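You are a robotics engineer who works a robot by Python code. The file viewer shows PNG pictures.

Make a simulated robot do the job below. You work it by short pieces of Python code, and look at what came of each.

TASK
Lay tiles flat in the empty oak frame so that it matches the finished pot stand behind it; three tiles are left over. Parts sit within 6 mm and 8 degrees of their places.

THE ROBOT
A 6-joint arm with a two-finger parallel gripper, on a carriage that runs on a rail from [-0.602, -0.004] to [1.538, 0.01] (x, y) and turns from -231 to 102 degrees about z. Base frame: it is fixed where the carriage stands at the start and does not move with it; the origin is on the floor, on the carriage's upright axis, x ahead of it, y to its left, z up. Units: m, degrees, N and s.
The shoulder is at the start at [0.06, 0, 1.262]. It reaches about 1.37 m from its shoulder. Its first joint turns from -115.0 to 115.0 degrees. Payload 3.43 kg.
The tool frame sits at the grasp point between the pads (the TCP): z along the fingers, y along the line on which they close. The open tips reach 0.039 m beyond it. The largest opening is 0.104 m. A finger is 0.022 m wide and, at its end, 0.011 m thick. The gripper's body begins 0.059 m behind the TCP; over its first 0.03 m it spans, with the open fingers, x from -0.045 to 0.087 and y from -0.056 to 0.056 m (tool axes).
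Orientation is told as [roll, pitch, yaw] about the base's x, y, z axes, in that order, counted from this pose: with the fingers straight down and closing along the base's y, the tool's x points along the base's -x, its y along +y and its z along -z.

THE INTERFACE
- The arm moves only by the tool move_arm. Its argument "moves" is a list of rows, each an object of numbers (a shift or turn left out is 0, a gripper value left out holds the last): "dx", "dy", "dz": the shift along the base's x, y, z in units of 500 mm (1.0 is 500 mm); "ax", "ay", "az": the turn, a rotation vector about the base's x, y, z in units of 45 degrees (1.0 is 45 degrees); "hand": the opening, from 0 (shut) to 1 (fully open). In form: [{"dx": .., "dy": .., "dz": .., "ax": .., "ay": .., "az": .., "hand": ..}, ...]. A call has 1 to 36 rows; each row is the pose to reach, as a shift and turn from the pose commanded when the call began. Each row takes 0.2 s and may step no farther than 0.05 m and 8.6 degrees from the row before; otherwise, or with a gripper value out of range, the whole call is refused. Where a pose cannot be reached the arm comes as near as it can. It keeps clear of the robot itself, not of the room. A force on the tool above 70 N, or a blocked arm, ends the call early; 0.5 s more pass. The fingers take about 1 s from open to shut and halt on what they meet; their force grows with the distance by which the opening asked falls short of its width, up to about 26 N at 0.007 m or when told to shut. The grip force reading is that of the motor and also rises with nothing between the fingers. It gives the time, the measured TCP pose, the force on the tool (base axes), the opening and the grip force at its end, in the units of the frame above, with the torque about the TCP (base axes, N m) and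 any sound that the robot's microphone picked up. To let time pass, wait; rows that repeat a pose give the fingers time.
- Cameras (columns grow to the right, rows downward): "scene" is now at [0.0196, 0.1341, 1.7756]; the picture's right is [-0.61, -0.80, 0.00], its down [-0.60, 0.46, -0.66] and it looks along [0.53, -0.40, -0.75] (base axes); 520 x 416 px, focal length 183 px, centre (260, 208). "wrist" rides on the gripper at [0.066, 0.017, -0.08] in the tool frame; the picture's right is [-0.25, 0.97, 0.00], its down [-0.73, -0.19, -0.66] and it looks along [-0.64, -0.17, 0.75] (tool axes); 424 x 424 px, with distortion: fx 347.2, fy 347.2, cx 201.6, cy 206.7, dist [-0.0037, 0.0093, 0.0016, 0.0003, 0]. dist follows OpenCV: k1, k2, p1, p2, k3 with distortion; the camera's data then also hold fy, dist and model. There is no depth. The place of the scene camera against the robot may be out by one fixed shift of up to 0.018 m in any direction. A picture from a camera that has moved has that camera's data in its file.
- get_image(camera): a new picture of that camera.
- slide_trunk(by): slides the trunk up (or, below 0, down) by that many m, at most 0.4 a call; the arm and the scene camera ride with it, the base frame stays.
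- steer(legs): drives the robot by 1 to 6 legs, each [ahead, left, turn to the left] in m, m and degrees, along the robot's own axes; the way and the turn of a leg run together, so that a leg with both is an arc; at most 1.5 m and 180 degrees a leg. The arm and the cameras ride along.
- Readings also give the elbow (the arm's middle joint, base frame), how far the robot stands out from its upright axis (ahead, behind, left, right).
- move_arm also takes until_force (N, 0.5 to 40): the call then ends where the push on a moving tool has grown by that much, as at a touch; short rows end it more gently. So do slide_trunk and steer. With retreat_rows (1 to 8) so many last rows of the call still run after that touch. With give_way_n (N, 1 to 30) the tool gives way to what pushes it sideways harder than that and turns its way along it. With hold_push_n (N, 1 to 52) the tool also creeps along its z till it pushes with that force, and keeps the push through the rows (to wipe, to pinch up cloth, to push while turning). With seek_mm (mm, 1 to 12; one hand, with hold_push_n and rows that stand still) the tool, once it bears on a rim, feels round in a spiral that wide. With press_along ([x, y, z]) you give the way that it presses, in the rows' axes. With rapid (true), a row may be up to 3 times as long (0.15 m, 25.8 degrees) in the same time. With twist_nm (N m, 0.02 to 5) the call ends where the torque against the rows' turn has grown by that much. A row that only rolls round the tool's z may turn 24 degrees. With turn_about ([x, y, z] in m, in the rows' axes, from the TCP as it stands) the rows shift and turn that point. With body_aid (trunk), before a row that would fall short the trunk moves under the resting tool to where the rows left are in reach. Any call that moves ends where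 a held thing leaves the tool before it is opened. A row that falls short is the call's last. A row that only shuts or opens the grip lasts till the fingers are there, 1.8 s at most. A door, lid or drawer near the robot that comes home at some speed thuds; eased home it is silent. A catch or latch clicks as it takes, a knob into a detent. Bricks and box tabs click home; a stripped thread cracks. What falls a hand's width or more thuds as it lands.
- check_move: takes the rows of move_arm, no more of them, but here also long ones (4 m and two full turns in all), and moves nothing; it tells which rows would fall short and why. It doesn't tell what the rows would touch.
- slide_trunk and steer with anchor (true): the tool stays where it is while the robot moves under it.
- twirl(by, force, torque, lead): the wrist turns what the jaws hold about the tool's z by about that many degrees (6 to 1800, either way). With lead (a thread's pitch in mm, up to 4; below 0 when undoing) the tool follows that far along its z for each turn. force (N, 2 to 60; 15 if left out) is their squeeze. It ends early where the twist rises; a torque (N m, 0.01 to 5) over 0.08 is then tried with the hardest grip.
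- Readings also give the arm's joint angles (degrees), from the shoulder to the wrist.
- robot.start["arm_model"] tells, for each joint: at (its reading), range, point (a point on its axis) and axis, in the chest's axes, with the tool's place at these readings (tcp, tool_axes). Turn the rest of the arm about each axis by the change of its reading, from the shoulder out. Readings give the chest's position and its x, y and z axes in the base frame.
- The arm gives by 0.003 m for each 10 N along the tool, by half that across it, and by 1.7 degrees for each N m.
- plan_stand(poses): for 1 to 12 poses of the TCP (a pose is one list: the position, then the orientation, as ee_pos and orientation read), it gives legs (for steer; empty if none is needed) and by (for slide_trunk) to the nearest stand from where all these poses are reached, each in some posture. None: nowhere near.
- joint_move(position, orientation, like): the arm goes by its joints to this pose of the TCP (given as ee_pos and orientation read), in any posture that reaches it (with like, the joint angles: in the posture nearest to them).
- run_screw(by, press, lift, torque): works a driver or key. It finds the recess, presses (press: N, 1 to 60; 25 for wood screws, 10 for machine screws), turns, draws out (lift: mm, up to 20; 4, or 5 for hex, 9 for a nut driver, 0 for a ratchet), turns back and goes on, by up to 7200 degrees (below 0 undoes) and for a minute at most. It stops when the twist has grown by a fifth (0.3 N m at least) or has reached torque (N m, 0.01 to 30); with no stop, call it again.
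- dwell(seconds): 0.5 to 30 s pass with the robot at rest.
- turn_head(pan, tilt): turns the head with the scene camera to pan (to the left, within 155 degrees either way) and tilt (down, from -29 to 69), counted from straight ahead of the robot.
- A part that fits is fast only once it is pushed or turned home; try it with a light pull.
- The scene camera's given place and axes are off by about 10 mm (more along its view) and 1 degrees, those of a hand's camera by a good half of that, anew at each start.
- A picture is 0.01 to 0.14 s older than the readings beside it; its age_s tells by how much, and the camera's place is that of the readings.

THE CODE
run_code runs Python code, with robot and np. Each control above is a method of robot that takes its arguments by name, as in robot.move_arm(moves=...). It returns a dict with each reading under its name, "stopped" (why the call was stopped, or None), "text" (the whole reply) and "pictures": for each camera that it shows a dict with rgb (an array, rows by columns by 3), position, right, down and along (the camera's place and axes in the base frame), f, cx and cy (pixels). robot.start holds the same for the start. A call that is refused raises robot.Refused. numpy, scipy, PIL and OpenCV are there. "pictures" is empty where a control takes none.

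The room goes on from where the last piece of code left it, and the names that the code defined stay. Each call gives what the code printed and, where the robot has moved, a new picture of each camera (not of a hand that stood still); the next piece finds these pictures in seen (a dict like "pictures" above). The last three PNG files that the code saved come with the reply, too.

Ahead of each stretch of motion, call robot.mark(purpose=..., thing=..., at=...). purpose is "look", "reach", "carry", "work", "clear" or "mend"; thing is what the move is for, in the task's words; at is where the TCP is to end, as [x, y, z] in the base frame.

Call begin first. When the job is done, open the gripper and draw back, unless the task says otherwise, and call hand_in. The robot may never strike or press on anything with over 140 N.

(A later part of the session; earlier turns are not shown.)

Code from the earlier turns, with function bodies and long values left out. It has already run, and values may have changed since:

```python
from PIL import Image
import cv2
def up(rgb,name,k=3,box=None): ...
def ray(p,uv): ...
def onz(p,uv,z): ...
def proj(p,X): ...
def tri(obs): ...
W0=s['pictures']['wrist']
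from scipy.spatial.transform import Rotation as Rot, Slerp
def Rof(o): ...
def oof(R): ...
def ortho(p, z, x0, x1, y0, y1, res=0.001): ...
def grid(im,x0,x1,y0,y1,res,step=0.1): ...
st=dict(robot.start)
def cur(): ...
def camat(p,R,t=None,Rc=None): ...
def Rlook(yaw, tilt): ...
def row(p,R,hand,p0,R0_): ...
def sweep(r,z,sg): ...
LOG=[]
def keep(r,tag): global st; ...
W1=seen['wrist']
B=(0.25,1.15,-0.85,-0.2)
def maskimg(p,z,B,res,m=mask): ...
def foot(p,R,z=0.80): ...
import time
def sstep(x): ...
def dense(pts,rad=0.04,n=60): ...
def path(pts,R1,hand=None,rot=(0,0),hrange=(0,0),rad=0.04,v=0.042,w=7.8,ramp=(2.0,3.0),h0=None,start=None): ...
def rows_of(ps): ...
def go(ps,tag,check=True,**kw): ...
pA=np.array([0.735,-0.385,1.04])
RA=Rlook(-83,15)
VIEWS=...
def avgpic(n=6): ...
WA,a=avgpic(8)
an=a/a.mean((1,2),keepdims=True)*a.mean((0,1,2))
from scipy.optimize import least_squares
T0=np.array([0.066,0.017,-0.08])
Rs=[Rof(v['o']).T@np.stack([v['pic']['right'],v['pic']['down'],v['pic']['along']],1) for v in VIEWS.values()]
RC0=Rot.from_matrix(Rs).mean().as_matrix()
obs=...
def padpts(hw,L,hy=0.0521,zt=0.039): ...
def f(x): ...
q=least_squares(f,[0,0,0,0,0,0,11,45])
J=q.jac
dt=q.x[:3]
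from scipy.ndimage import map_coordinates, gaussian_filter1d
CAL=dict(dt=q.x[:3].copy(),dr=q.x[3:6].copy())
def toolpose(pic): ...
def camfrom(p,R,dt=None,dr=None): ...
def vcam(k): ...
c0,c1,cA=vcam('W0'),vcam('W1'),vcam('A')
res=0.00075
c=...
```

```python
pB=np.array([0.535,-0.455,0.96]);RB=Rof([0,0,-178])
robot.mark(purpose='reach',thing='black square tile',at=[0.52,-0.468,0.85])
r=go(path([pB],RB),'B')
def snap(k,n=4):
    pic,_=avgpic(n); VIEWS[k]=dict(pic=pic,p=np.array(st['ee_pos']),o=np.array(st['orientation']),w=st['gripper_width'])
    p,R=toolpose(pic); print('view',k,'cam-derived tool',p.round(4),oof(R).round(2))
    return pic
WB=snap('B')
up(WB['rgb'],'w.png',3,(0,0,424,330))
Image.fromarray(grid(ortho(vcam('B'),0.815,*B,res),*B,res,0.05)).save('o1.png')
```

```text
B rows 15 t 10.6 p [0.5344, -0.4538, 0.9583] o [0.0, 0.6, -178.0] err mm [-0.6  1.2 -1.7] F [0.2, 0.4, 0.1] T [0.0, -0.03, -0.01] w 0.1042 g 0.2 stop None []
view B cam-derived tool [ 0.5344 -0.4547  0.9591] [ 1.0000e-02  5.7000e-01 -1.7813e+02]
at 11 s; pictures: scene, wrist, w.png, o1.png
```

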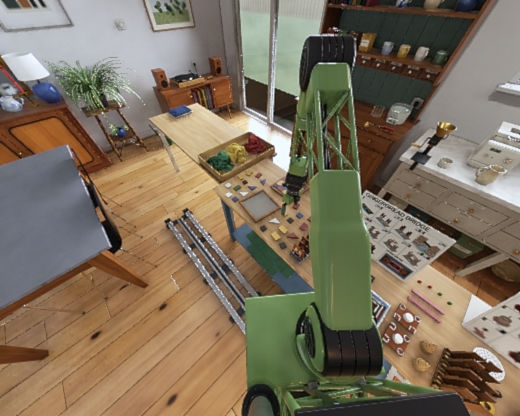

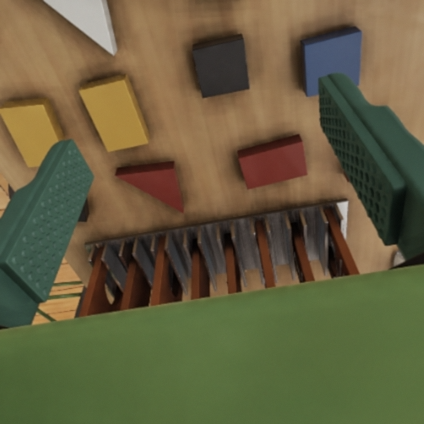

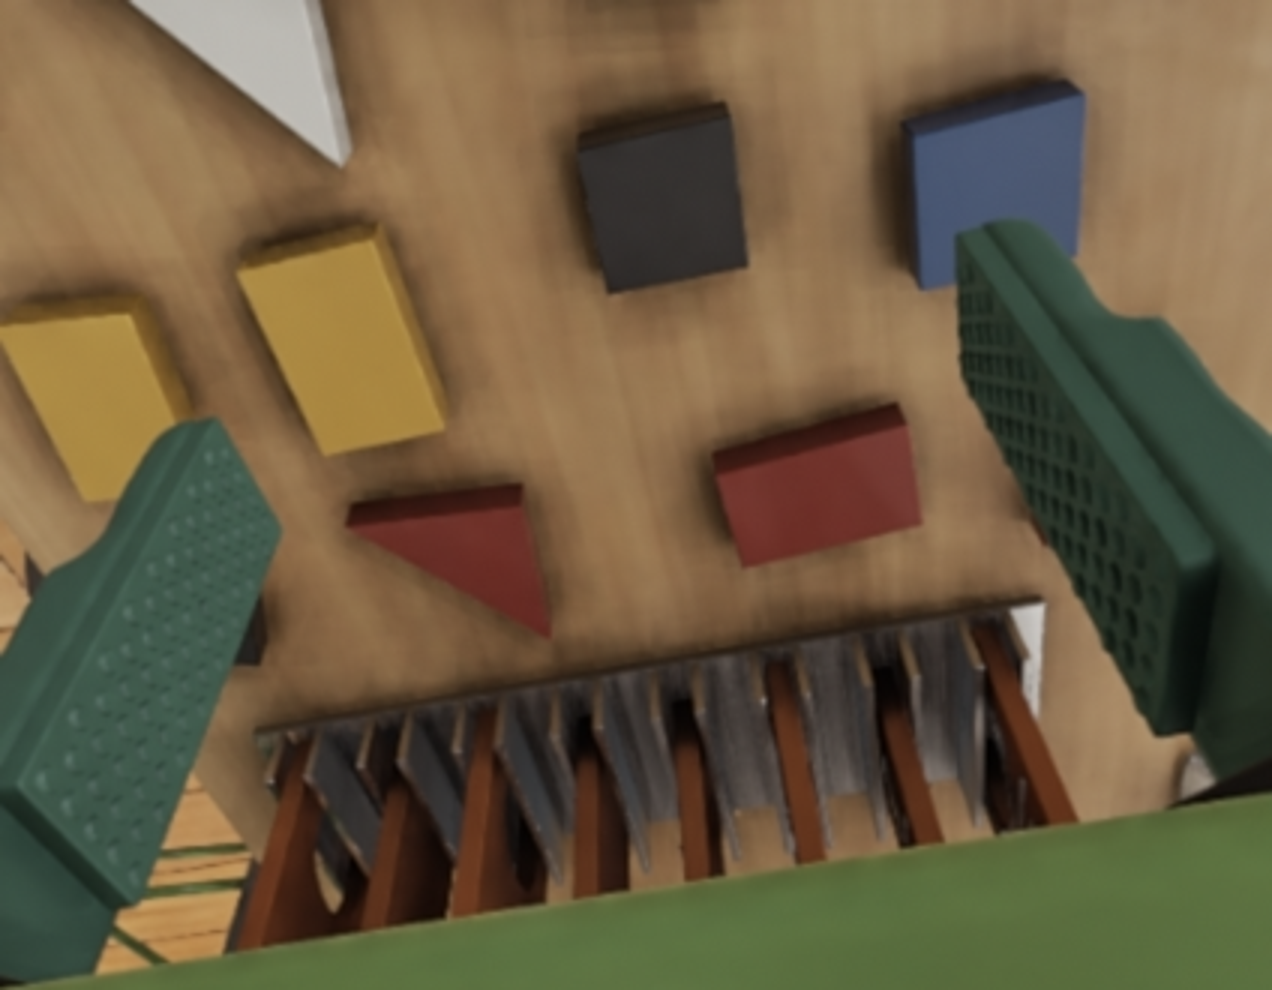

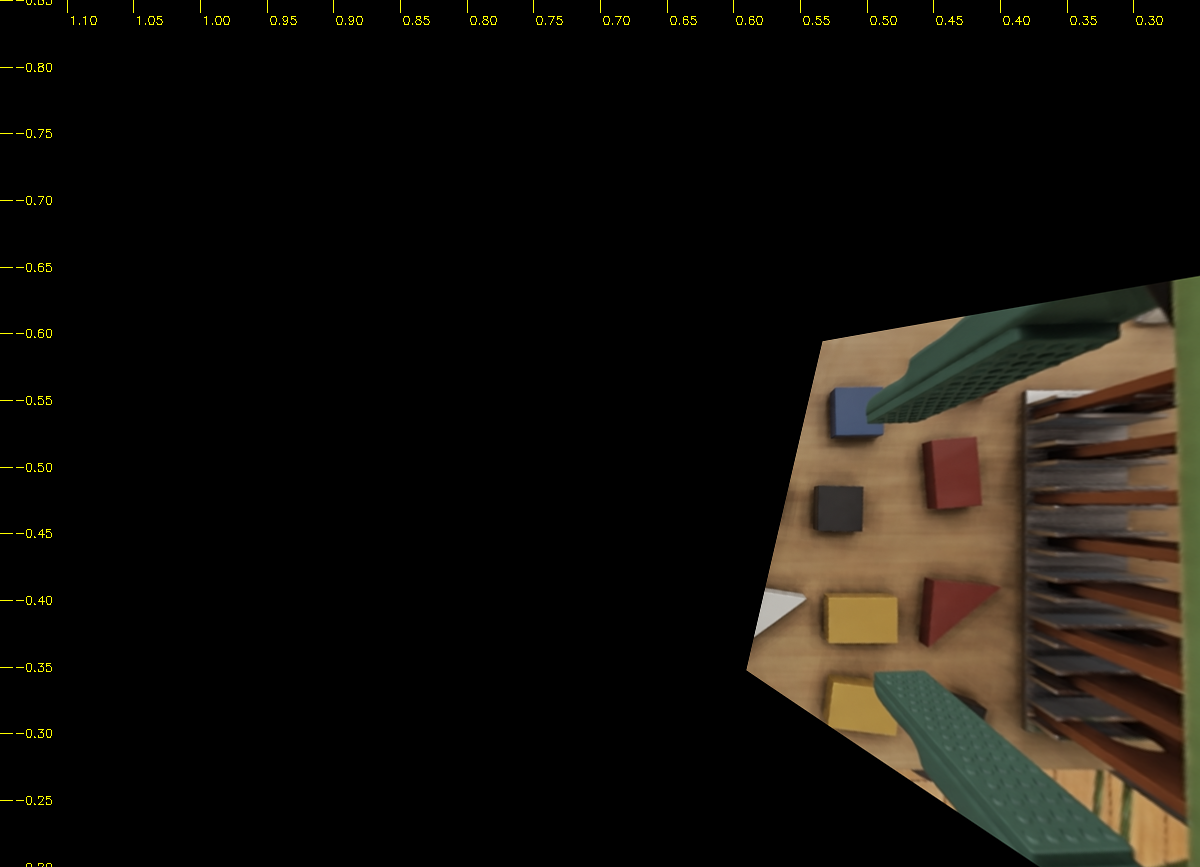

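```python
def px2w(u,v): return (1.15-u*0.00075,-0.85+v*0.00075)
G=dict(a=34.0,L=52.0,Wd=34.0,c=36.5,l=52.0,zl=815.0,zp=818.0,zr=813.0,S=180.0,rw=14.0)
OBJ={}
def addo(n,ty,uv,th,z='zl'): 
    x,y=px2w(*uv); OBJ[n]=dict(ty=ty,pose=np.array([x*1000,y*1000,th],float),z=z,views=None)
addo('K1','sq',(960,728),-17);addo('K2','sq',(746,735),-6);addo('K3','sq',(840,509),0);addo('K4','sq',(210,501),-5)
addo('Y1','rect',(863,712),-4);addo('Y2','rect',(861,620),0);addo('Y3','rect',(120,486),-1);addo('Y4','rect',(130,376),-72)
addo('R1','rect',(956,471),-85);addo('R2','rect',(962,367),0);addo('R3','rect',(765,350),-74);addo('R4','rect',(225,328),-76)
addo('B1','cs',(857,409),0);addo('B2','cs',(330,715),0);addo('W1','cs',(135,654),0);addo('W2','cs',(244,727),3)
addo('YS','sq',(758,496),-6);addo('GR','rect',(224,608),90)
def addtri(n,apex,a,b):
    A,P,Q=[np.array(px2w(*k))*1000 for k in (apex,a,b)]
    m=(P+Q)/2; d=A-m; th=np.degrees(np.arctan2(d[1],d[0]))
    OBJ[n]=dict(ty='tri',pose=np.r_[(A+P+Q)/3,th],z='zl',views=None)
addtri('WT1',(736,589),(805,600),(727,657));addtri('WT2',(356,634),(287,633),(353,566));addtri('BT1',(343,521),(274,514),(346,454));addtri('BT2',(302,372),(318,308),(368,388));addtri('RT',(933,581),(1001,589),(928,648))
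addo('FR','frame',(536,589),-7.3,'zr')
def poly(ty,G):
    if ty=='sq': h=G['a']/2; return np.array([[h,h],[-h,h],[-h,-h],[h,-h]])
    if ty=='cs': h=G['c']/2; return np.array([[h,h],[-h,h],[-h,-h],[h,-h]])
    if ty=='rect': h=G['L']/2;k=G['Wd']/2; return np.array([[h,k],[-h,k],[-h,-k],[h,-k]])
    if ty=='tri': H=G['l']/np.sqrt(2); return np.array([[2*H/3,0],[-H/3,H],[-H/3,-H]])
def R2(th): c,s_=np.cos(np.radians(th)),np.sin(np.radians(th)); return np.array([[c,-s_],[s_,c]])
def edges(ty,G):
    if ty=='frame':
        h=G['S']/2;k=h+G['rw']; O=np.array([[1,1],[-1,1],[-1,-1],[1,-1.]]); I=O[::-1]
        return [(O[i]*k,O[(i+1)%4]*k) for i in range(4)]+[(I[i]*h,I[(i+1)%4]*h) for i in range(4)]
    P=poly(ty,G); return [(P[i],P[(i+1)%len(P)]) for i in range(len(P))]
def wedges(o,G,pose=None):
    pose=o['pose'] if pose is None else pose; Rm=R2(pose[2]); z=G[o['z']]+o.get('dz',0)
    return [(np.r_[Rm@a+pose[:2],z]*1e-3,np.r_[Rm@b+pose[:2],z]*1e-3) for a,b in edges(o['ty'],G)]
def handmask(rgb):
    f=cv2.GaussianBlur(rgb.astype(np.float32),(0,0),0.8); R_,G_,B_=f[...,0],f[...,1],f[...,2]
    m=((G_>R_*1.12+2)&(G_>B_*1.03+1)).astype(np.uint8)
    m=cv2.morphologyEx(m,cv2.MORPH_CLOSE,np.ones((9,9),np.uint8))
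    n,lab,stats,_=cv2.connectedComponentsWithStats(m); m=np.isin(lab,[i for i in range(1,n) if stats[i,4]>1500]).astype(np.uint8)
    cv2.fillPoly(m,[np.array([(0,325),(424,260),(424,424),(0,424)])],1)
    return cv2.dilate(m,np.ones((7,7),np.uint8))
def img32(v):
    pic=v['pic']; return pic['f32'] if 'f32' in pic else pic['rgb'].astype(np.float32)
def samp(im,P):
    return np.stack([map_coordinates(im[...,c],[P[...,1],P[...,0]],order=1,mode='nearest') for c in range(3)],-1)
def upimg(v):
    if 'up' not in v: v['up']=cv2.resize(img32(v),None,fx=4,fy=4,interpolation=cv2.INTER_CUBIC); v['mask']=handmask(v['pic']['rgb'])
    return v['up']
def findedge(v,c,A,Bp,rng,extra=None,thick=0.010,minlen=7,ming=3.0,trim=2.5,skipthin=True):
    """returns list of (uv, weight) along the top edge A-B (ccw polygon)"""
    U=upimg(v)
    if min((A-c['position'])@c['along'],(Bp-c['position'])@c['along'])<0.03: return []
    a,b=proj(c,[A,Bp]); Ln=np.linalg.norm(b-a)
    if Ln<10 or Ln>1500: return []
    d=(Bp-A)/np.linalg.norm(Bp-A); nw=np.cross(d,c.get('upv',np.array([0,0,1.])))
    ts=np.linspace(0,1,int(Ln)); P=proj(c,A+np.outer(ts,Bp-A)); t=(b-a)/Ln; n=np.array([t[1],-t[0]])
    if (proj(c,(A+Bp)/2+nw*0.001)[0]-proj(c,(A+Bp)/2)[0])@n<0: n=-n
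    side=(proj(c,(A+Bp)/2-c.get('upv',np.array([0,0,1.]))*thick)[0]-proj(c,(A+Bp)/2)[0])@n
    if skipthin and 0.3<side<3.0: return []
    ok=(np.linalg.norm(P-a,axis=1)>trim+0.05*Ln)&(np.linalg.norm(P-b,axis=1)>trim+0.05*Ln)&(P.min(1)>rng+2)&(P.max(1)<421-rng)
    Pi=np.clip(P.round().astype(int),0,423); ok&=v['mask'][Pi[:,1],Pi[:,0]]==0
    if extra is not None: ok&=extra[Pi[:,1],Pi[:,0]]==0
    idx=np.where(ok)[0]
    if len(idx)<minlen: return []
    runs=np.split(idx,np.where(np.diff(idx)>1)[0]+1); out=[]
    hi=rng if side<=0.3 or not skipthin else min(rng,side*0.5)
    off=np.arange(-rng-1.5,hi+1.51,0.125)
    for run in runs:
        if len(run)<minlen: continue
        for ch in np.array_split(run,max(1,min(4,len(run)//12))):
            Q=P[ch][:,None,:]+off[None,:,None]*n
            pr=samp(U,(Q+0.5)*4-0.5).mean(0)
            g=gaussian_filter1d(pr,3.0,axis=0,order=1)/0.125
            y=g@np.array([0.3,0.59,0.11]); gm=np.sqrt(y**2+0.15*((g-y[:,None])**2).sum(1))
            sel=np.where((off>=-rng)&(off<=hi))[0]; i=sel[np.argmax(gm[sel])]
            if i in (sel[0],sel[-1]) or gm[i]<ming: continue
            dd=0.5*(gm[i-1]-gm[i+1])/(gm[i-1]-2*gm[i]+gm[i+1])
            out.append((P[ch].mean(0)+n*(off[i]+dd*0.125),min(1.0,gm[i]/10)))
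    return out
def visible(n,k):
    o=OBJ[n]; return o['views'] is None or k in o['views']
def measure(k,rng,names=None):
    v=VIEWS[k]; c=vcam(k); obs=[]
    for n in (names or OBJ):
        o=OBJ[n]
        if not visible(n,k): continue
        for i,(A,Bp) in enumerate(wedges(o,G)):
            th=0.010 if o['ty']!='frame' else (0.008 if i<4 else 0.005)
            for uv,w in findedge(v,c,A,Bp,rng,extra=v.get('extra'),thick=th): obs.append((n,i,uv,w))
    v['obs']=obs; return obs
def overlay(k,name,K=3,box=(0,0,424,330),extra=[]):
    v=VIEWS[k]; c=vcam(k); im=cv2.resize(v['pic']['rgb'],None,fx=K,fy=K,interpolation=cv2.INTER_CUBIC)
    E=[e for n,o in OBJ.items() if visible(n,k) for e in wedges(o,G)]
    for col,EE in (((0,255,255),E),((255,0,255),extra)):
      for A,Bp in EE:
        if min((A-c['position'])@c['along'],(Bp-c['position'])@c['along'])<0.05: continue
        P=(proj(c,A+np.outer(np.linspace(0,1,5),Bp-A))+0.5)*K-0.5
        if np.abs(P).max()<3000: cv2.polylines(im,[(P*16).astype(np.int32)],False,col,1,cv2.LINE_AA,4)
    for n,i,uv,w in v.get('obs',[]): cv2.circle(im,tuple((((uv+0.5)*K-0.5)*16).astype(int)),32,(255,0,0),-1,cv2.LINE_AA,4)
    Image.fromarray(im[box[1]*K:box[3]*K,box[0]*K:box[2]*K]).save(name)
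for k in VIEWS: print(k,len(measure(k,3.0)))
overlay('W1','o1.png');overlay('A','o2.png');overlay('B','o3.png')
```

```text
W0 32
W1 29
A 44
B 59
at 11 s; pictures: o1.png, o2.png, o3.png
```

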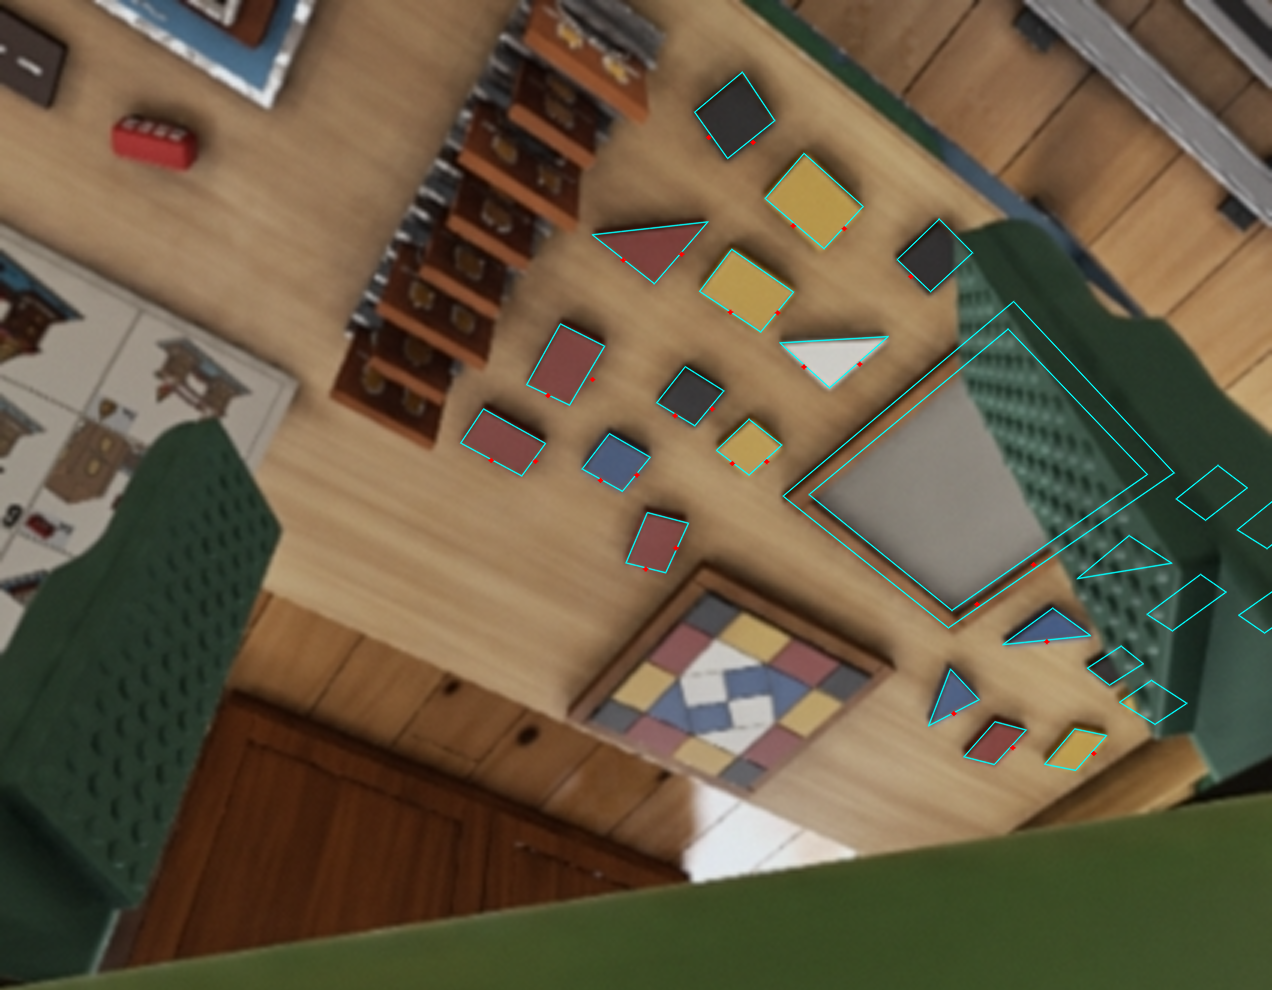

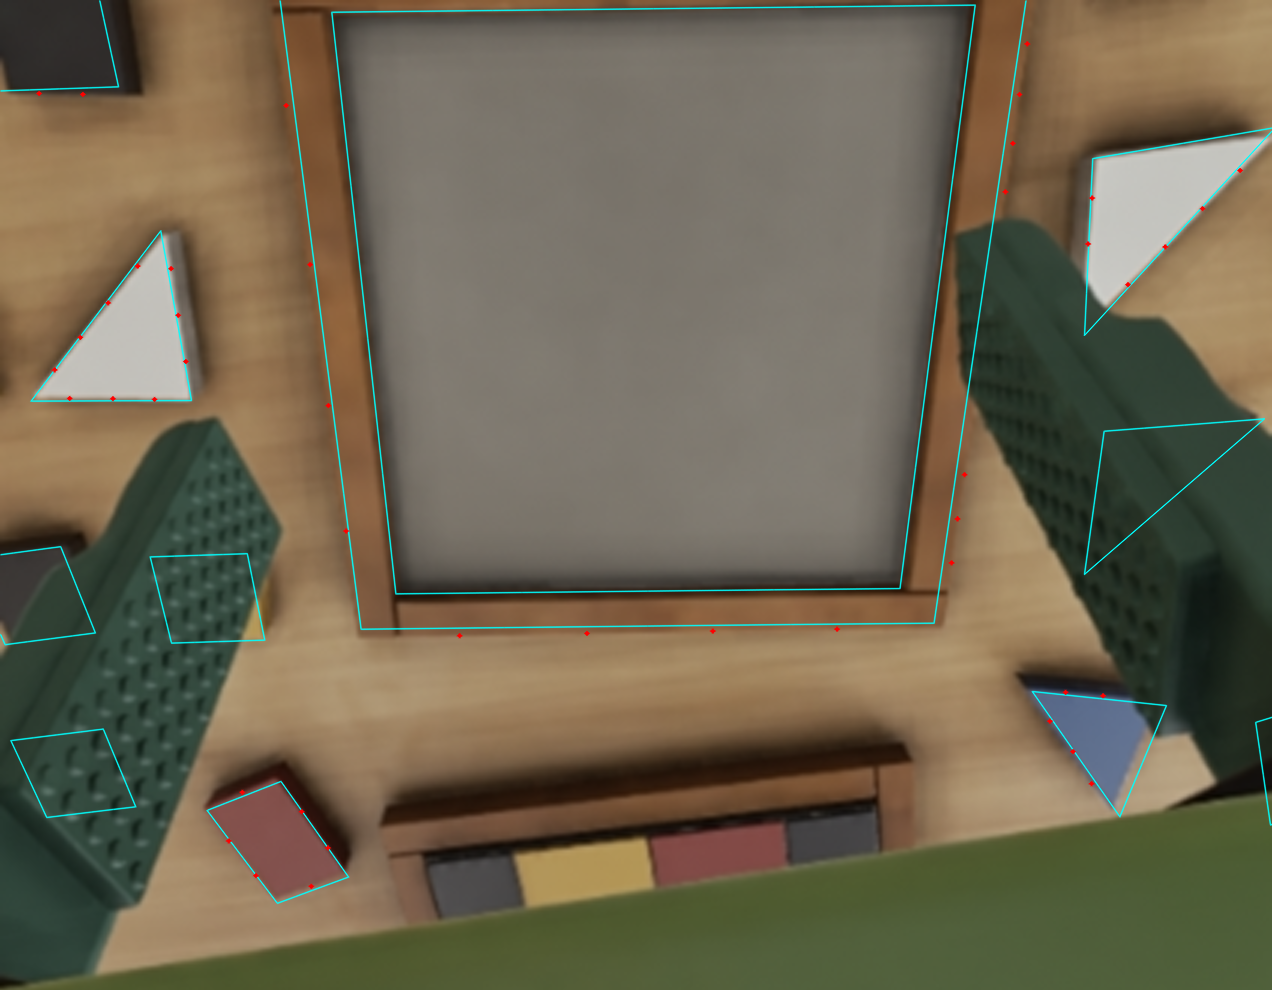

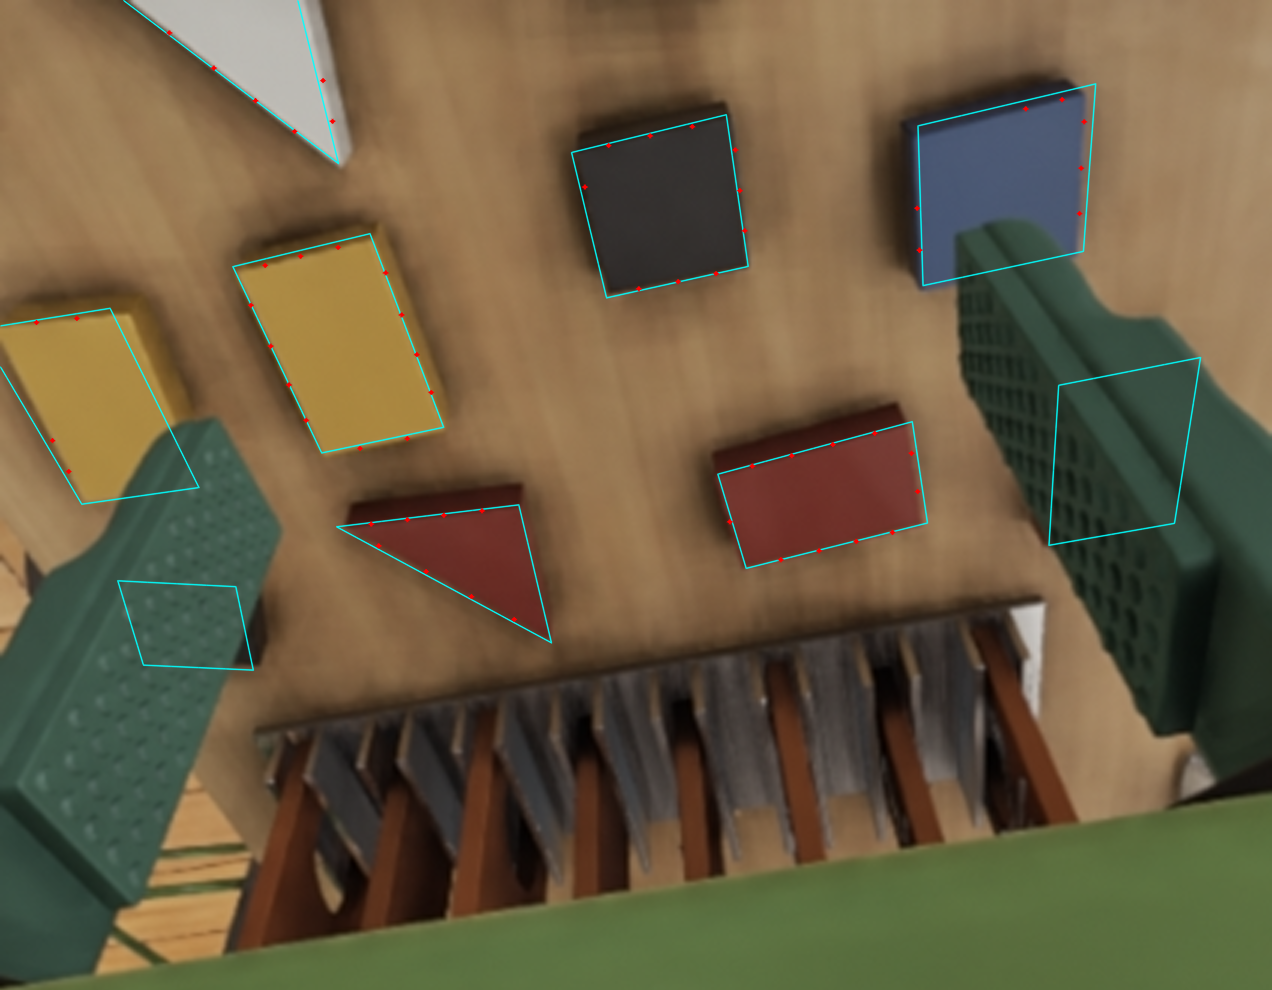

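```python
from scipy.sparse import lil_matrix
KM=np.array([[W0['f'],0,W0['cx']],[0,W0['fy'],W0['cy']],[0,0,1]])
def und(uv): 
    n=cv2.undistortPoints(np.array(uv,float).reshape(-1,1,2),KM,np.array(W0['dist'],float)).reshape(-1,2); return np.c_[n,np.ones(len(n))]
PADOBS=obs.copy() if isinstance(obs,np.ndarray) else None
PAD=dict(hw=10.24,L=67.9,dy=0.0)
def edge_res(c,A,Bp,rays):
    M=np.stack([c['right'],c['down'],c['along']],1)
    a=(A-c['position'])@M; b=(Bp-c['position'])@M; n=np.cross(a,b)
    return (n*rays).sum(1)/np.linalg.norm(n[:,:2],axis=1)*W0['f']
def prior_pose(v):
    return toolpose(v['pic'])
def BA(views,gk,cal=True,objs=None,verbose=True,sp=0.5,sr=0.08,sig=0.25):
    names=objs if objs is not None else sorted({o[0] for k in views for o in VIEWS[k]['obs']})
    x0=[];ix={}
    def add(key,val): ix[key]=slice(len(x0),len(x0)+len(val)); x0.extend(val)
    if cal: add('cal',np.r_[CAL['dt'],CAL['dr']]); add('pad',[PAD['hw'],PAD['L'],PAD['dy']])
    for g_ in gk: add('G'+g_,[G[g_]])
    for n in names: add('o'+n,OBJ[n]['pose'])
    for k in views: add('v'+k,VIEWS[k].get('corr',np.zeros(6)))
    x0=np.array(x0,float); pre={}
    for k in views:
        ob=VIEWS[k]['obs']; pre[k]=(prior_pose(VIEWS[k]),und([o[2] for o in ob]) if ob else np.zeros((0,3)),np.array([o[3] for o in ob]))
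    def unpack(x):
        Gx=dict(G); Gx.update({g_:x[ix['G'+g_]][0] for g_ in gk})
        cc=x[ix['cal']] if cal else np.r_[CAL['dt'],CAL['dr']]
        return Gx,cc
    def vpose(k,x):
        (p,R),_,_=pre[k]; d=x[ix['v'+k]]; return p+d[:3]*1e-3,Rot.from_rotvec(np.radians(d[3:])).as_matrix()@R
    alln={o[0] for k in views for o in VIEWS[k]['obs']}
    def f(x,split=False):
        Gx,cc=unpack(x); E={n:wedges(OBJ[n],Gx,x[ix['o'+n]] if n in names else None) for n in alln}; out=[];per={}
        for k in views:
            ob=VIEWS[k]['obs']
            if ob:
                c=camfrom(*vpose(k,x),cc[:3],cc[3:])
                r=edge_res(c,np.array([E[o[0]][o[1]][0] for o in ob]),np.array([E[o[0]][o[1]][1] for o in ob]),pre[k][1])
                per[k]=r; r=r*pre[k][2]/sig; out.append(np.sign(r)*np.sqrt(4*np.log1p(r*r/4)))
            out.append(x[ix['v'+k]]/np.array([sp]*3+[sr]*3))
        for n in names: out.append((x[ix['o'+n]]-x0[ix['o'+n]])/10)
        for g_ in gk: out.append((x[ix['G'+g_]]-x0[ix['G'+g_]])/10)
        if cal:
            pd=x[ix['pad']]; c=camfrom(np.zeros(3),np.eye(3),cc[:3],cc[3:])
            out.append((proj(c,padpts(pd[0]*1e-3,pd[1]*1e-3,0.0521+pd[2]*1e-3))-PADOBS).ravel()/0.8); out.append([pd[2]/0.3])
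        return per if split else np.concatenate(out)
    q=least_squares(f,x0,method='lm',x_scale=1.0,diff_step=None,max_nfev=len(x0)*25); x=q.x
    Gx,cc=unpack(x); G.update(Gx)
    if cal: CAL['dt'],CAL['dr']=cc[:3].copy(),cc[3:].copy(); PAD['hw'],PAD['L'],PAD['dy']=x[ix['pad']]
    for n in names: OBJ[n]['pose']=x[ix['o'+n]].copy()
    per=f(x,True)
    for k in views: VIEWS[k]['corr']=x[ix['v'+k]].copy(); VIEWS[k]['pose']=vpose(k,x); VIEWS[k]['res']=per.get(k)
    sd=np.sqrt(np.diag(np.linalg.pinv(q.jac.T@q.jac)))
    for n in names: OBJ[n]['sd']=sd[ix['o'+n]]
    if verbose:
        if cal: print('cal',cc.round(2),'+-',sd[ix['cal']].round(2),'pad',x[ix['pad']].round(2))
        print({g_:(round(G[g_],2),round(sd[ix['G'+g_]][0],2)) for g_ in gk})
        for k in views:
            if k in per: print(k,len(per[k]),'mad px %.2f'%np.median(np.abs(per[k])),'corr',VIEWS[k]['corr'].round(2))
def measure(k,rng,names=None):
    v=VIEWS[k]; c=vcam(k); obs=[]
    for n in (names or OBJ):
        o=OBJ[n]
        if not visible(n,k): continue
        for i,(A,Bp) in enumerate(wedges(o,G)):
            th=0.012 if o['ty']!='frame' else (0.008 if i<4 else 0.005)
            e=findedge(v,c,A,Bp,rng,extra=v.get('extra'),thick=th)
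            if not e: e=[(uv,w*0.4) for uv,w in findedge(v,c,A,Bp,rng,extra=v.get('extra'),thick=th,skipthin=False)]
            for uv,w in e: obs.append((n,i,uv,w))
    v['obs']=obs; return obs
t0=time.time()
for rng in (3,2.5,1.5):
    for k in VIEWS: measure(k,rng)
    BA(list(VIEWS),['a','L','Wd','c','l','zl','zr','S','rw'],verbose=rng==1.5)
print(time.time()-t0)
for n,o in OBJ.items(): print(n,o['pose'].round(1),o.get('sd',np.zeros(3)).round(1))
overlay('W0','o1.png');overlay('A','o2.png');overlay('B','o3.png')
```

```text
cal [  5.5    4.32 -14.09  -0.25  -0.44   0.22] +- [0.43 0.21 0.71 0.06 0.07 0.08] pad [10.28 68.52  0.23]
{'a': (np.float64(34.1), np.float64(0.15)), 'L': (np.float64(52.38), np.float64(0.18)), 'Wd': (np.float64(34.65), np.float64(0.12)), 'c': (np.float64(36.19), np.float64(0.16)), 'l': (np.float64(52.0), np.float64(0.17)), 'zl': (np.float64(811.9), np.float64(0.84)), 'zr': (np.float64(815.89), np.float64(1.0)), 'S': (np.float64(184.29), np.float64(0.43)), 'rw': (np.float64(13.53), np.float64(0.18))}
W0 64 mad px 0.11 corr [ 0.12 -0.19 -0.1  -0.    0.01  0.01]
W1 68 mad px 0.13 corr [-0.51  0.18 -0.13  0.02  0.09 -0.05]
A 68 mad px 0.08 corr [ 0.06 -0.17  0.09 -0.03 -0.02  0.04]
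B 68 mad px 0.07 corr [ 0.33  0.18  0.14 -0.04  0.04  0.  ]
83.49126529693604
K1 [ 430.3 -307.7  -41.6] [0.6 0.6 9.9]
K2 [ 591.1 -299.6   -8.6] [0.5 0.4 1.1]
K3 [ 519.5 -468.9   -1.4] [0.4 0.4 0.5]
K4 [ 992.5 -474.2   -5. ] [0. 0. 0.]
Y1 [ 501.2 -315.9   -7. ] [0.4 0.4 0.5]
Y2 [ 5.025e+02 -3.836e+02  2.000e-01] [0.4 0.4 0.3]
Y3 [ 1.060e+03 -4.855e+02 -1.000e+00] [0. 0. 0.]
Y4 [1051.9 -568.2  -75.2] [ 2.8  9.7 10. ]
R1 [ 430.9 -496.1  -85.1] [0.5 0.5 0.5]
R2 [ 426.5 -575.1    7.3] [ 9.9  1.5 10. ]
R3 [ 574.  -587.9  -72.9] [0.6 0.6 1. ]
R4 [ 981.  -604.1  -73.5] [3.  9.6 9.7]
B1 [ 505.3 -543.2    1.2] [0.5 0.5 0.4]
B2 [ 903.  -313.7    0. ] [ 2.2 10.  10. ]
W1 [1048.7 -359.5    0. ] [0. 0. 0.]
W2 [ 967.  -304.7    3. ] [0. 0. 0.]
YS [ 5.805e+02 -4.778e+02 -5.000e-01] [0.6 0.6 6.3]
GR [ 983.7 -394.    90.1] [ 1.3 10.  10. ]
WT1 [ 581.8 -388.4  -53.8] [0.4 0.4 0.2]
WT2 [ 903.  -391.8  133.9] [0.7 0.7 0.4]
BT1 [ 909.3 -477.3  133.4] [1.8 1.9 9.8]
BT2 [ 901.9 -582.5   29.3] [0.8 0.9 0.6]
RT [ 432.5 -395.5  -50.2] [0.4 0.5 0.4]
FR [ 748.4 -407.3   -6.9] [0.5 0.6 0.1]
at 11 s; pictures: o1.png, o2.png, o3.png
```

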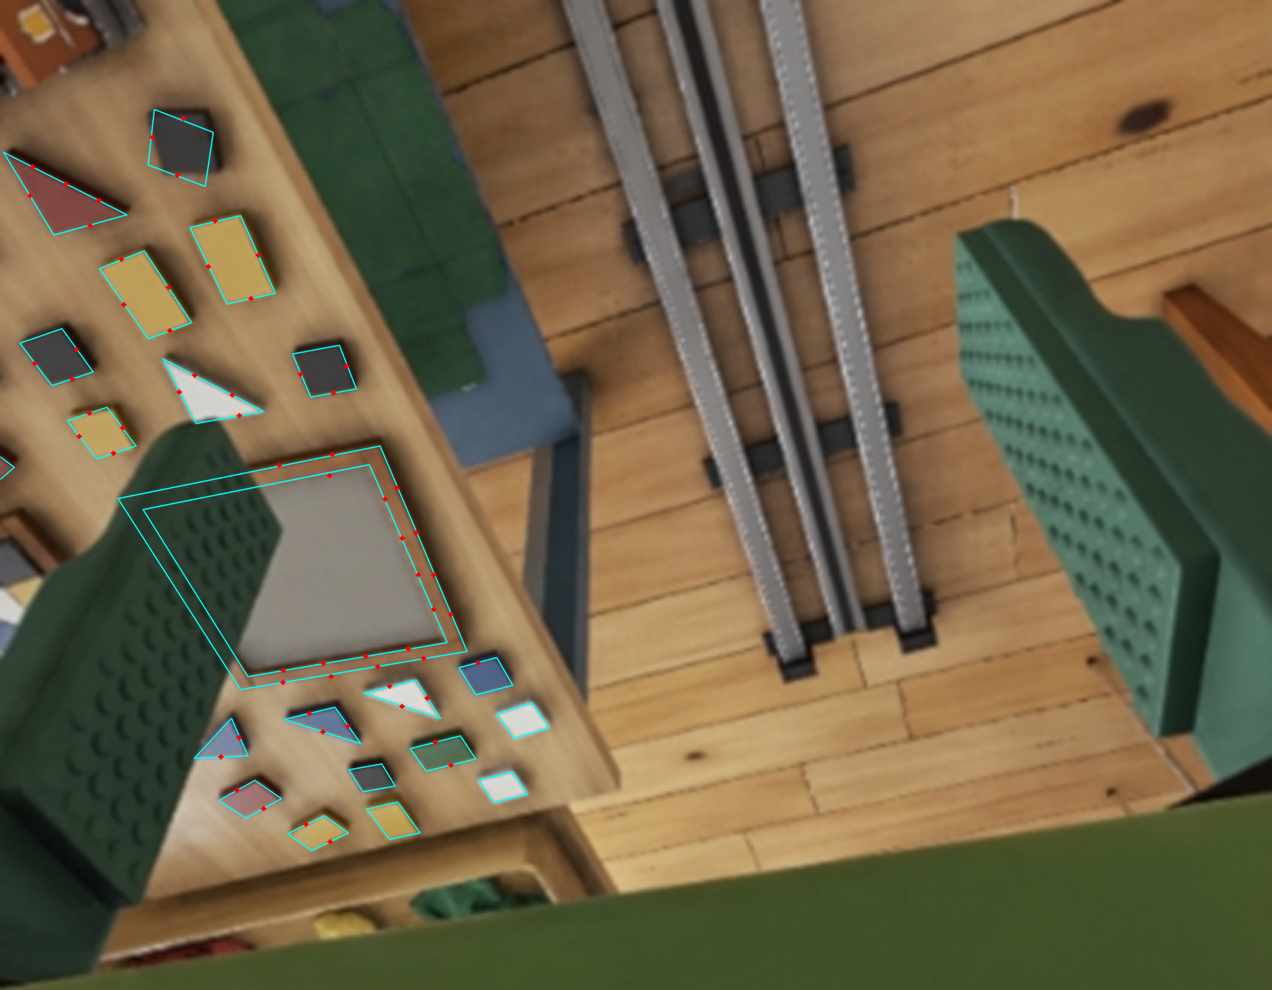

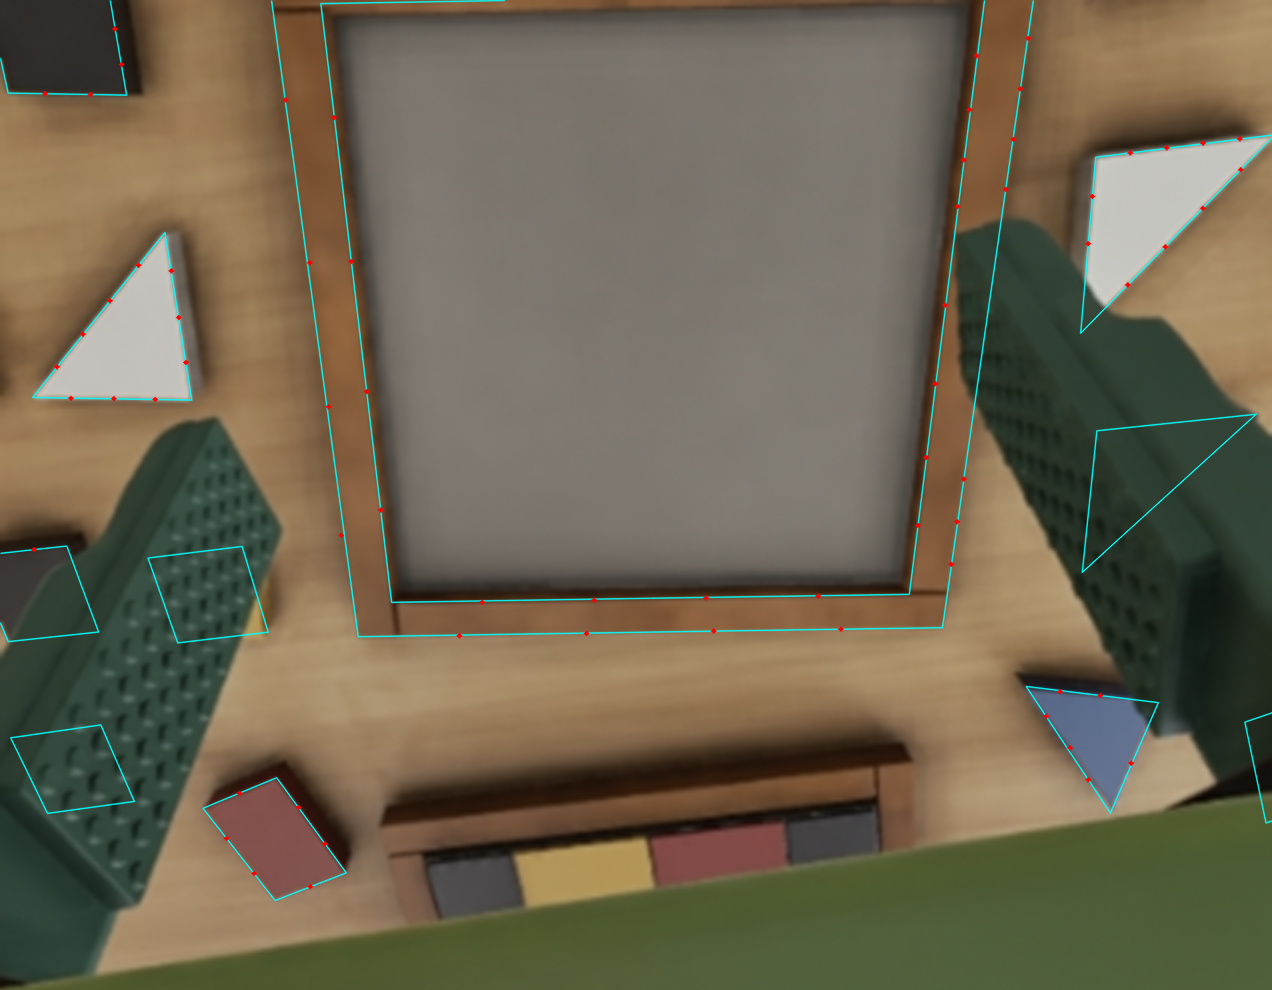

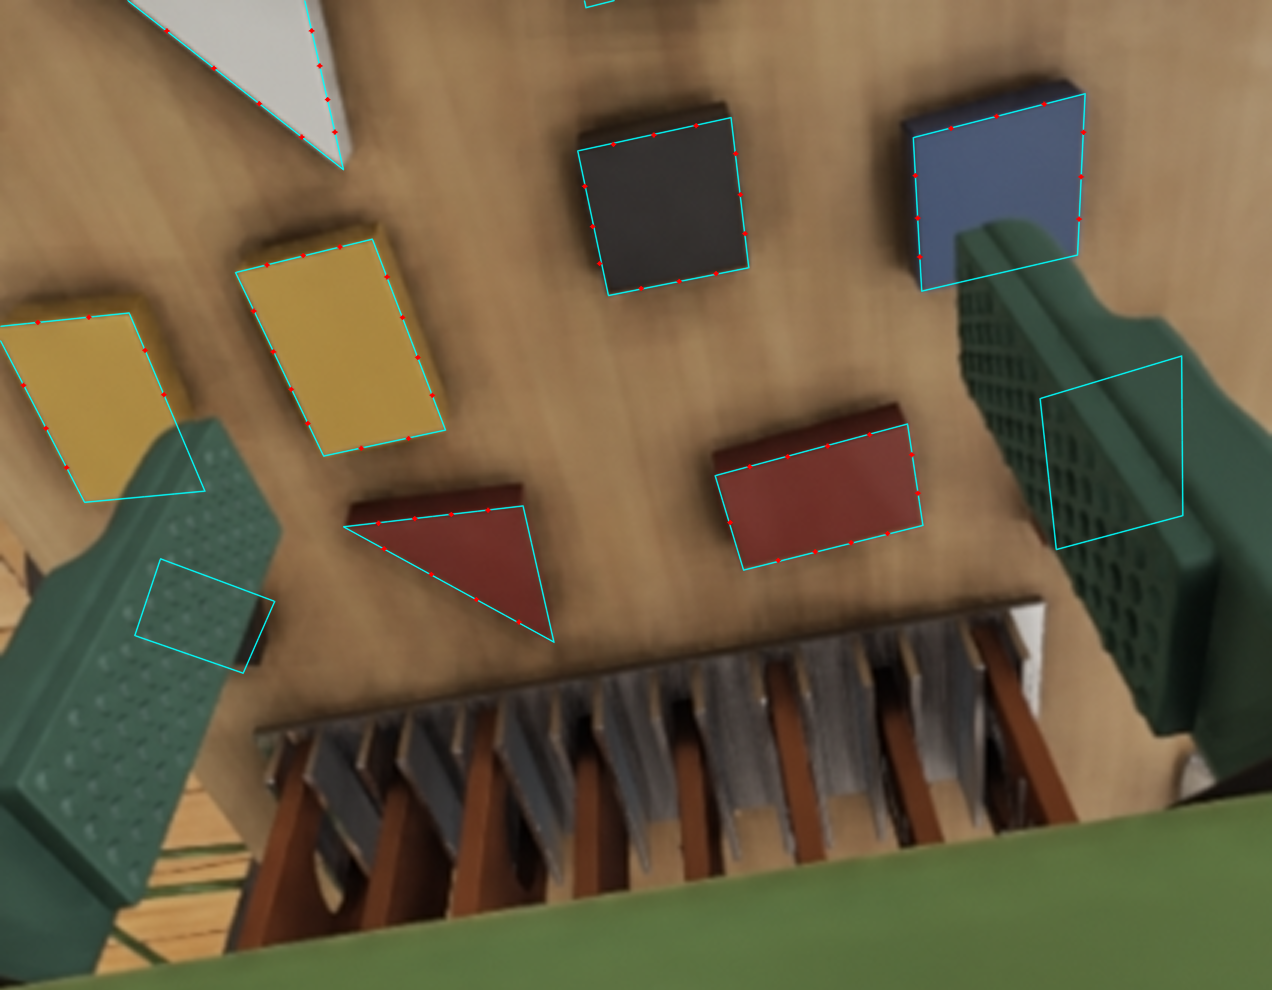

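```python
OBJ['K1']['pose'][2]=-17;OBJ['R2']['pose']=np.array([427.,-574,0]);OBJ['YS']['pose'][2]=-6
import matplotlib; matplotlib.use('Agg'); import matplotlib.pyplot as plt
def vprofile(k,A,Bp,dz):
    v=VIEWS[k];c=vcam(k);U=upimg(v); ts=np.linspace(0.2,0.8,25)
    return np.array([samp(U,(proj(c,A+np.outer(ts,Bp-A)+[0,0,z*1e-3])+0.5)*4-0.5).mean(0) for z in dz])
dz=np.arange(-22,8,0.25)
fig,ax=plt.subplots(2,4,figsize=(16,8))
def facing(k,n,idx=None):
    c=vcam(k);E=wedges(OBJ[n],G); idx=idx or range(len(E))
    return max(idx,key=lambda i:np.cross((E[i][1]-E[i][0])/np.linalg.norm(E[i][1]-E[i][0]),[0,0,1])@(c['position']-E[i][0]))
for a_,(k,n,idx) in zip(ax.ravel(),[('B','R1',None),('B','RT',None),('B','WT1',None),('A','R3',None),('A','BT2',None),('A','FR',[4,5,6,7]),('W1','FR',[0,1,2,3]),('W0','FR',[4,5,6,7])]):
    i=facing(k,n,idx); pr=vprofile(k,*wedges(OBJ[n],G)[i],dz)
    for c_,col in enumerate('rgb'): a_.plot(dz,pr[:,c_],col)
    a_.set_title(f'{k} {n} {i}');a_.grid()
plt.tight_layout();plt.savefig('o1.png',dpi=75)
up(WA['rgb'],'o2.png',7,(120,235,312,315))
Bq=(0.61,0.85,-0.81,-0.56)
Image.fromarray(grid(ortho(vcam('W1'),0.825,*Bq,0.00025),*Bq,0.00025,0.02)).save('o3.png')
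```

```text
Traceback (most recent call last):
  File "code19", line 3, in <module>
    import matplotlib; matplotlib.use('Agg'); import matplotlib.pyplot as plt
    ^^^^^^^^^^^^^^^^^
ModuleNotFoundError: No module named 'matplotlib'
at 11 s; pictures: none, as the robot has not moved
```

```python
def facing(k,n,idx=None):
    c=vcam(k);E=wedges(OBJ[n],G); idx=idx or range(len(E))
    return max(idx,key=lambda i:np.cross((E[i][1]-E[i][0])/np.linalg.norm(E[i][1]-E[i][0]),[0,0,1])@(c['position']-E[i][0]))
def wall(k,A,Bp,label='',z0=-26,z1=10):
    v=VIEWS[k];c=vcam(k);U=upimg(v); ts=np.linspace(-0.1,1.1,150); dz=np.arange(z1,z0,-0.1)
    X=A+ts[None,:,None]*(Bp-A)+dz[:,None,None]*np.array([0,0,1e-3])
    im=np.clip(samp(U,(proj(c,X.reshape(-1,3)).reshape(len(dz),len(ts),2)+0.5)*4-0.5),0,255)
    im=(255*(im/255)**0.6).astype(np.uint8).copy()
    for z in range(z0,z1,2):
        y=int((z1-z)*10); cv2.line(im,(0,y),(8,y),(0,255,255),1); cv2.putText(im,str(z),(10,y+4),0,0.35,(0,255,255),1)
    cv2.putText(im,label,(50,14),0,0.45,(255,255,0),1); return im
ims=[]
for k,n,idx in [('B','R1',None),('B','RT',None),('B','WT1',None),('A','R3',None),('A','BT2',None),('A','FR',[4,5,6,7]),('W1','FR',[0,1,2,3]),('W0','FR',[4,5,6,7])]:
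    i=facing(k,n,idx); ims.append(wall(k,*wedges(OBJ[n],G)[i],f'{k} {n} {i}'))
Image.fromarray(np.hstack(ims)).save('o1.png')
up(WA['rgb'],'o2.png',7,(120,235,312,315))
Bq=(0.61,0.85,-0.81,-0.56)
Image.fromarray(grid(ortho(vcam('W1'),0.821,*Bq,0.00025),*Bq,0.00025,0.02)).save('o3.png')
```

```text
at 11 s; pictures: o1.png, o2.png, o3.png
```

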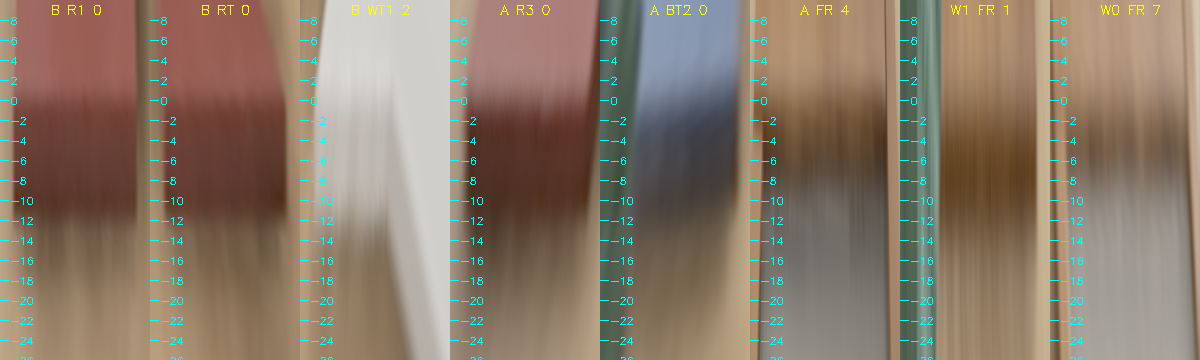

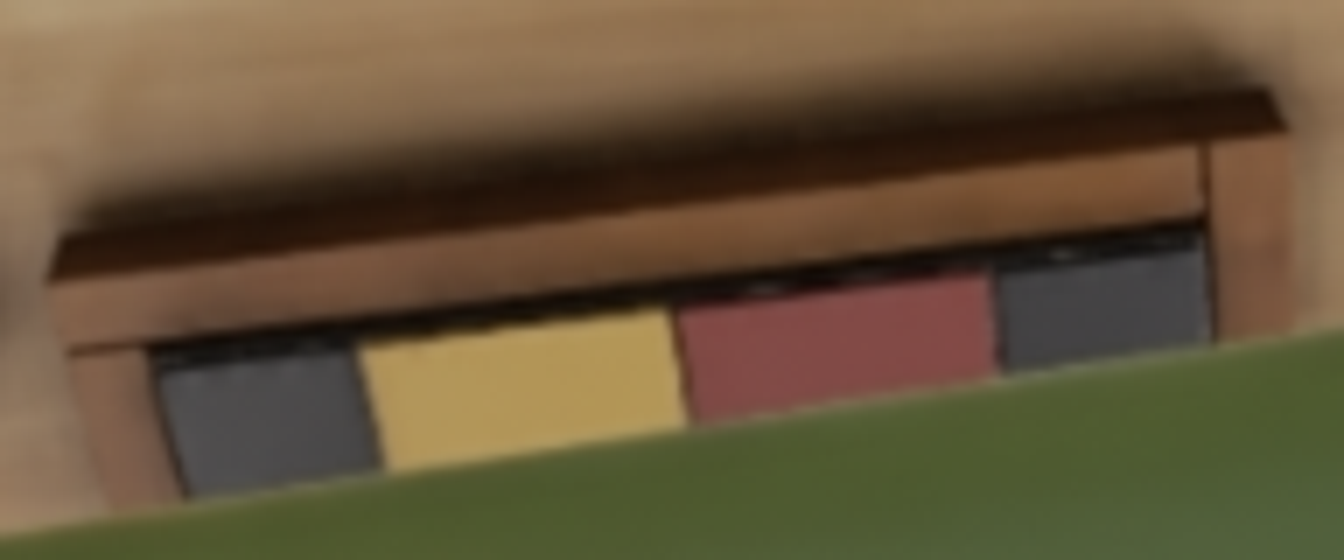

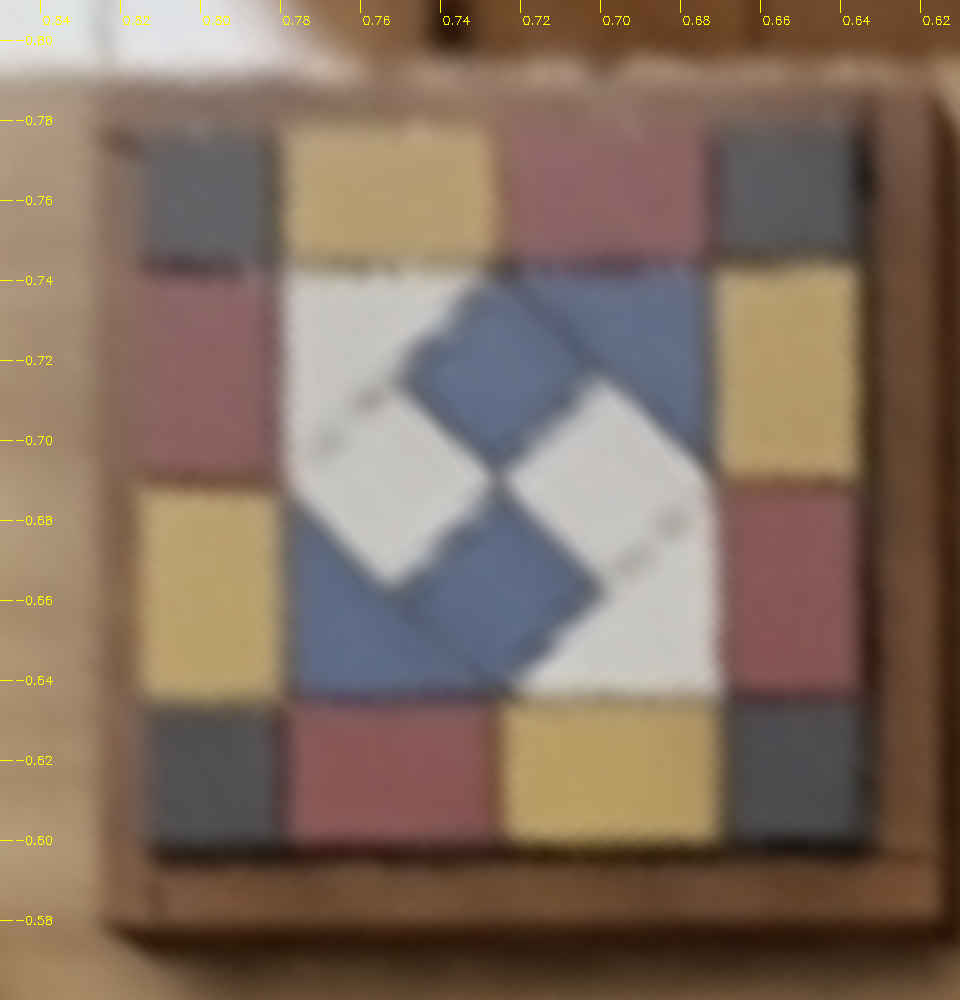

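```python
pW,RW=VIEWS['W1']['pose']; print('W1',pW.round(4),oof(RW).round(2),toolpose(W1)[0].round(4))
m0,Rm0=LOG[2]['p'],Rof(LOG[2]['o']); mA,RmA=LOG[3]['p'],Rof(LOG[3]['o'])
cA=pW+(pA-m0); RcA=RA@Rm0.T@RW
cB=cA+(pB-mA); RcB=RB@RmA.T@RcA
for k,(c_,Rc) in (('A',(cA,RcA)),('B',(cB,RcB))):
    p,R=VIEWS[k]['pose']; pc,Rcam=toolpose(VIEWS[k]['pic'])
    print(k,'fit-cmd',((p-c_)*1000).round(1),Rot.from_matrix(R@Rc.T).as_rotvec(degrees=True).round(2),'cam-cmd',((pc-c_)*1000).round(1),'ee-cmd',((VIEWS[k]['p']-c_)*1000).round(1))
print(cB,oof(RcB), st['joint angles'], st['chest position'],st['trunk travel left (down, up)'])
print([ (l['tag'],l['j']) for l in LOG])
```

```text
W1 [ 0.2993 -0.2586  1.3805] [-1.000e-02  1.900e-01 -4.144e+01] [ 0.2998 -0.2588  1.3807]
A fit-cmd [-1.3 -1.8  1.2] [-0.14  0.04  0.08] cam-cmd [-1.4 -1.6  1.1] ee-cmd [-1.3 -0.5  0.5]
B fit-cmd [-1.6 -0.1 -0.3] [ 0.08 -0.45 -0.07] cam-cmd [-1.9 -0.3 -0.4] ee-cmd [-1.9  0.7 -1.2]
[ 0.53629465 -0.45446961  0.95954139] [ 1.05404893e-01  8.10267870e-02 -1.78057704e+02] [3.9, 53.8, 0.0, 125.0, 23.0, 1.0, 114.2] [0.001, 0.0007, 1.2609] [-0.877, 0.113]
[('start', [4.6, -0.3, 0.0, 146.7, 0.0, 33.7, -0.1]), ('turn', [4.7, -0.3, 0.0, 146.7, 0.2, 33.7, -0.3]), ('head', [4.6, -0.3, 0.0, 146.7, 0.0, 33.7, -0.1]), ('A', [-6.1, 51.6, 0.0, 105.6, 26.7, 31.7, 28.1]), ('B', [3.9, 53.8, 0.0, 125.0, 23.0, 1.0, 114.2])]
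at 11 s; pictures: none, as the robot has not moved
```

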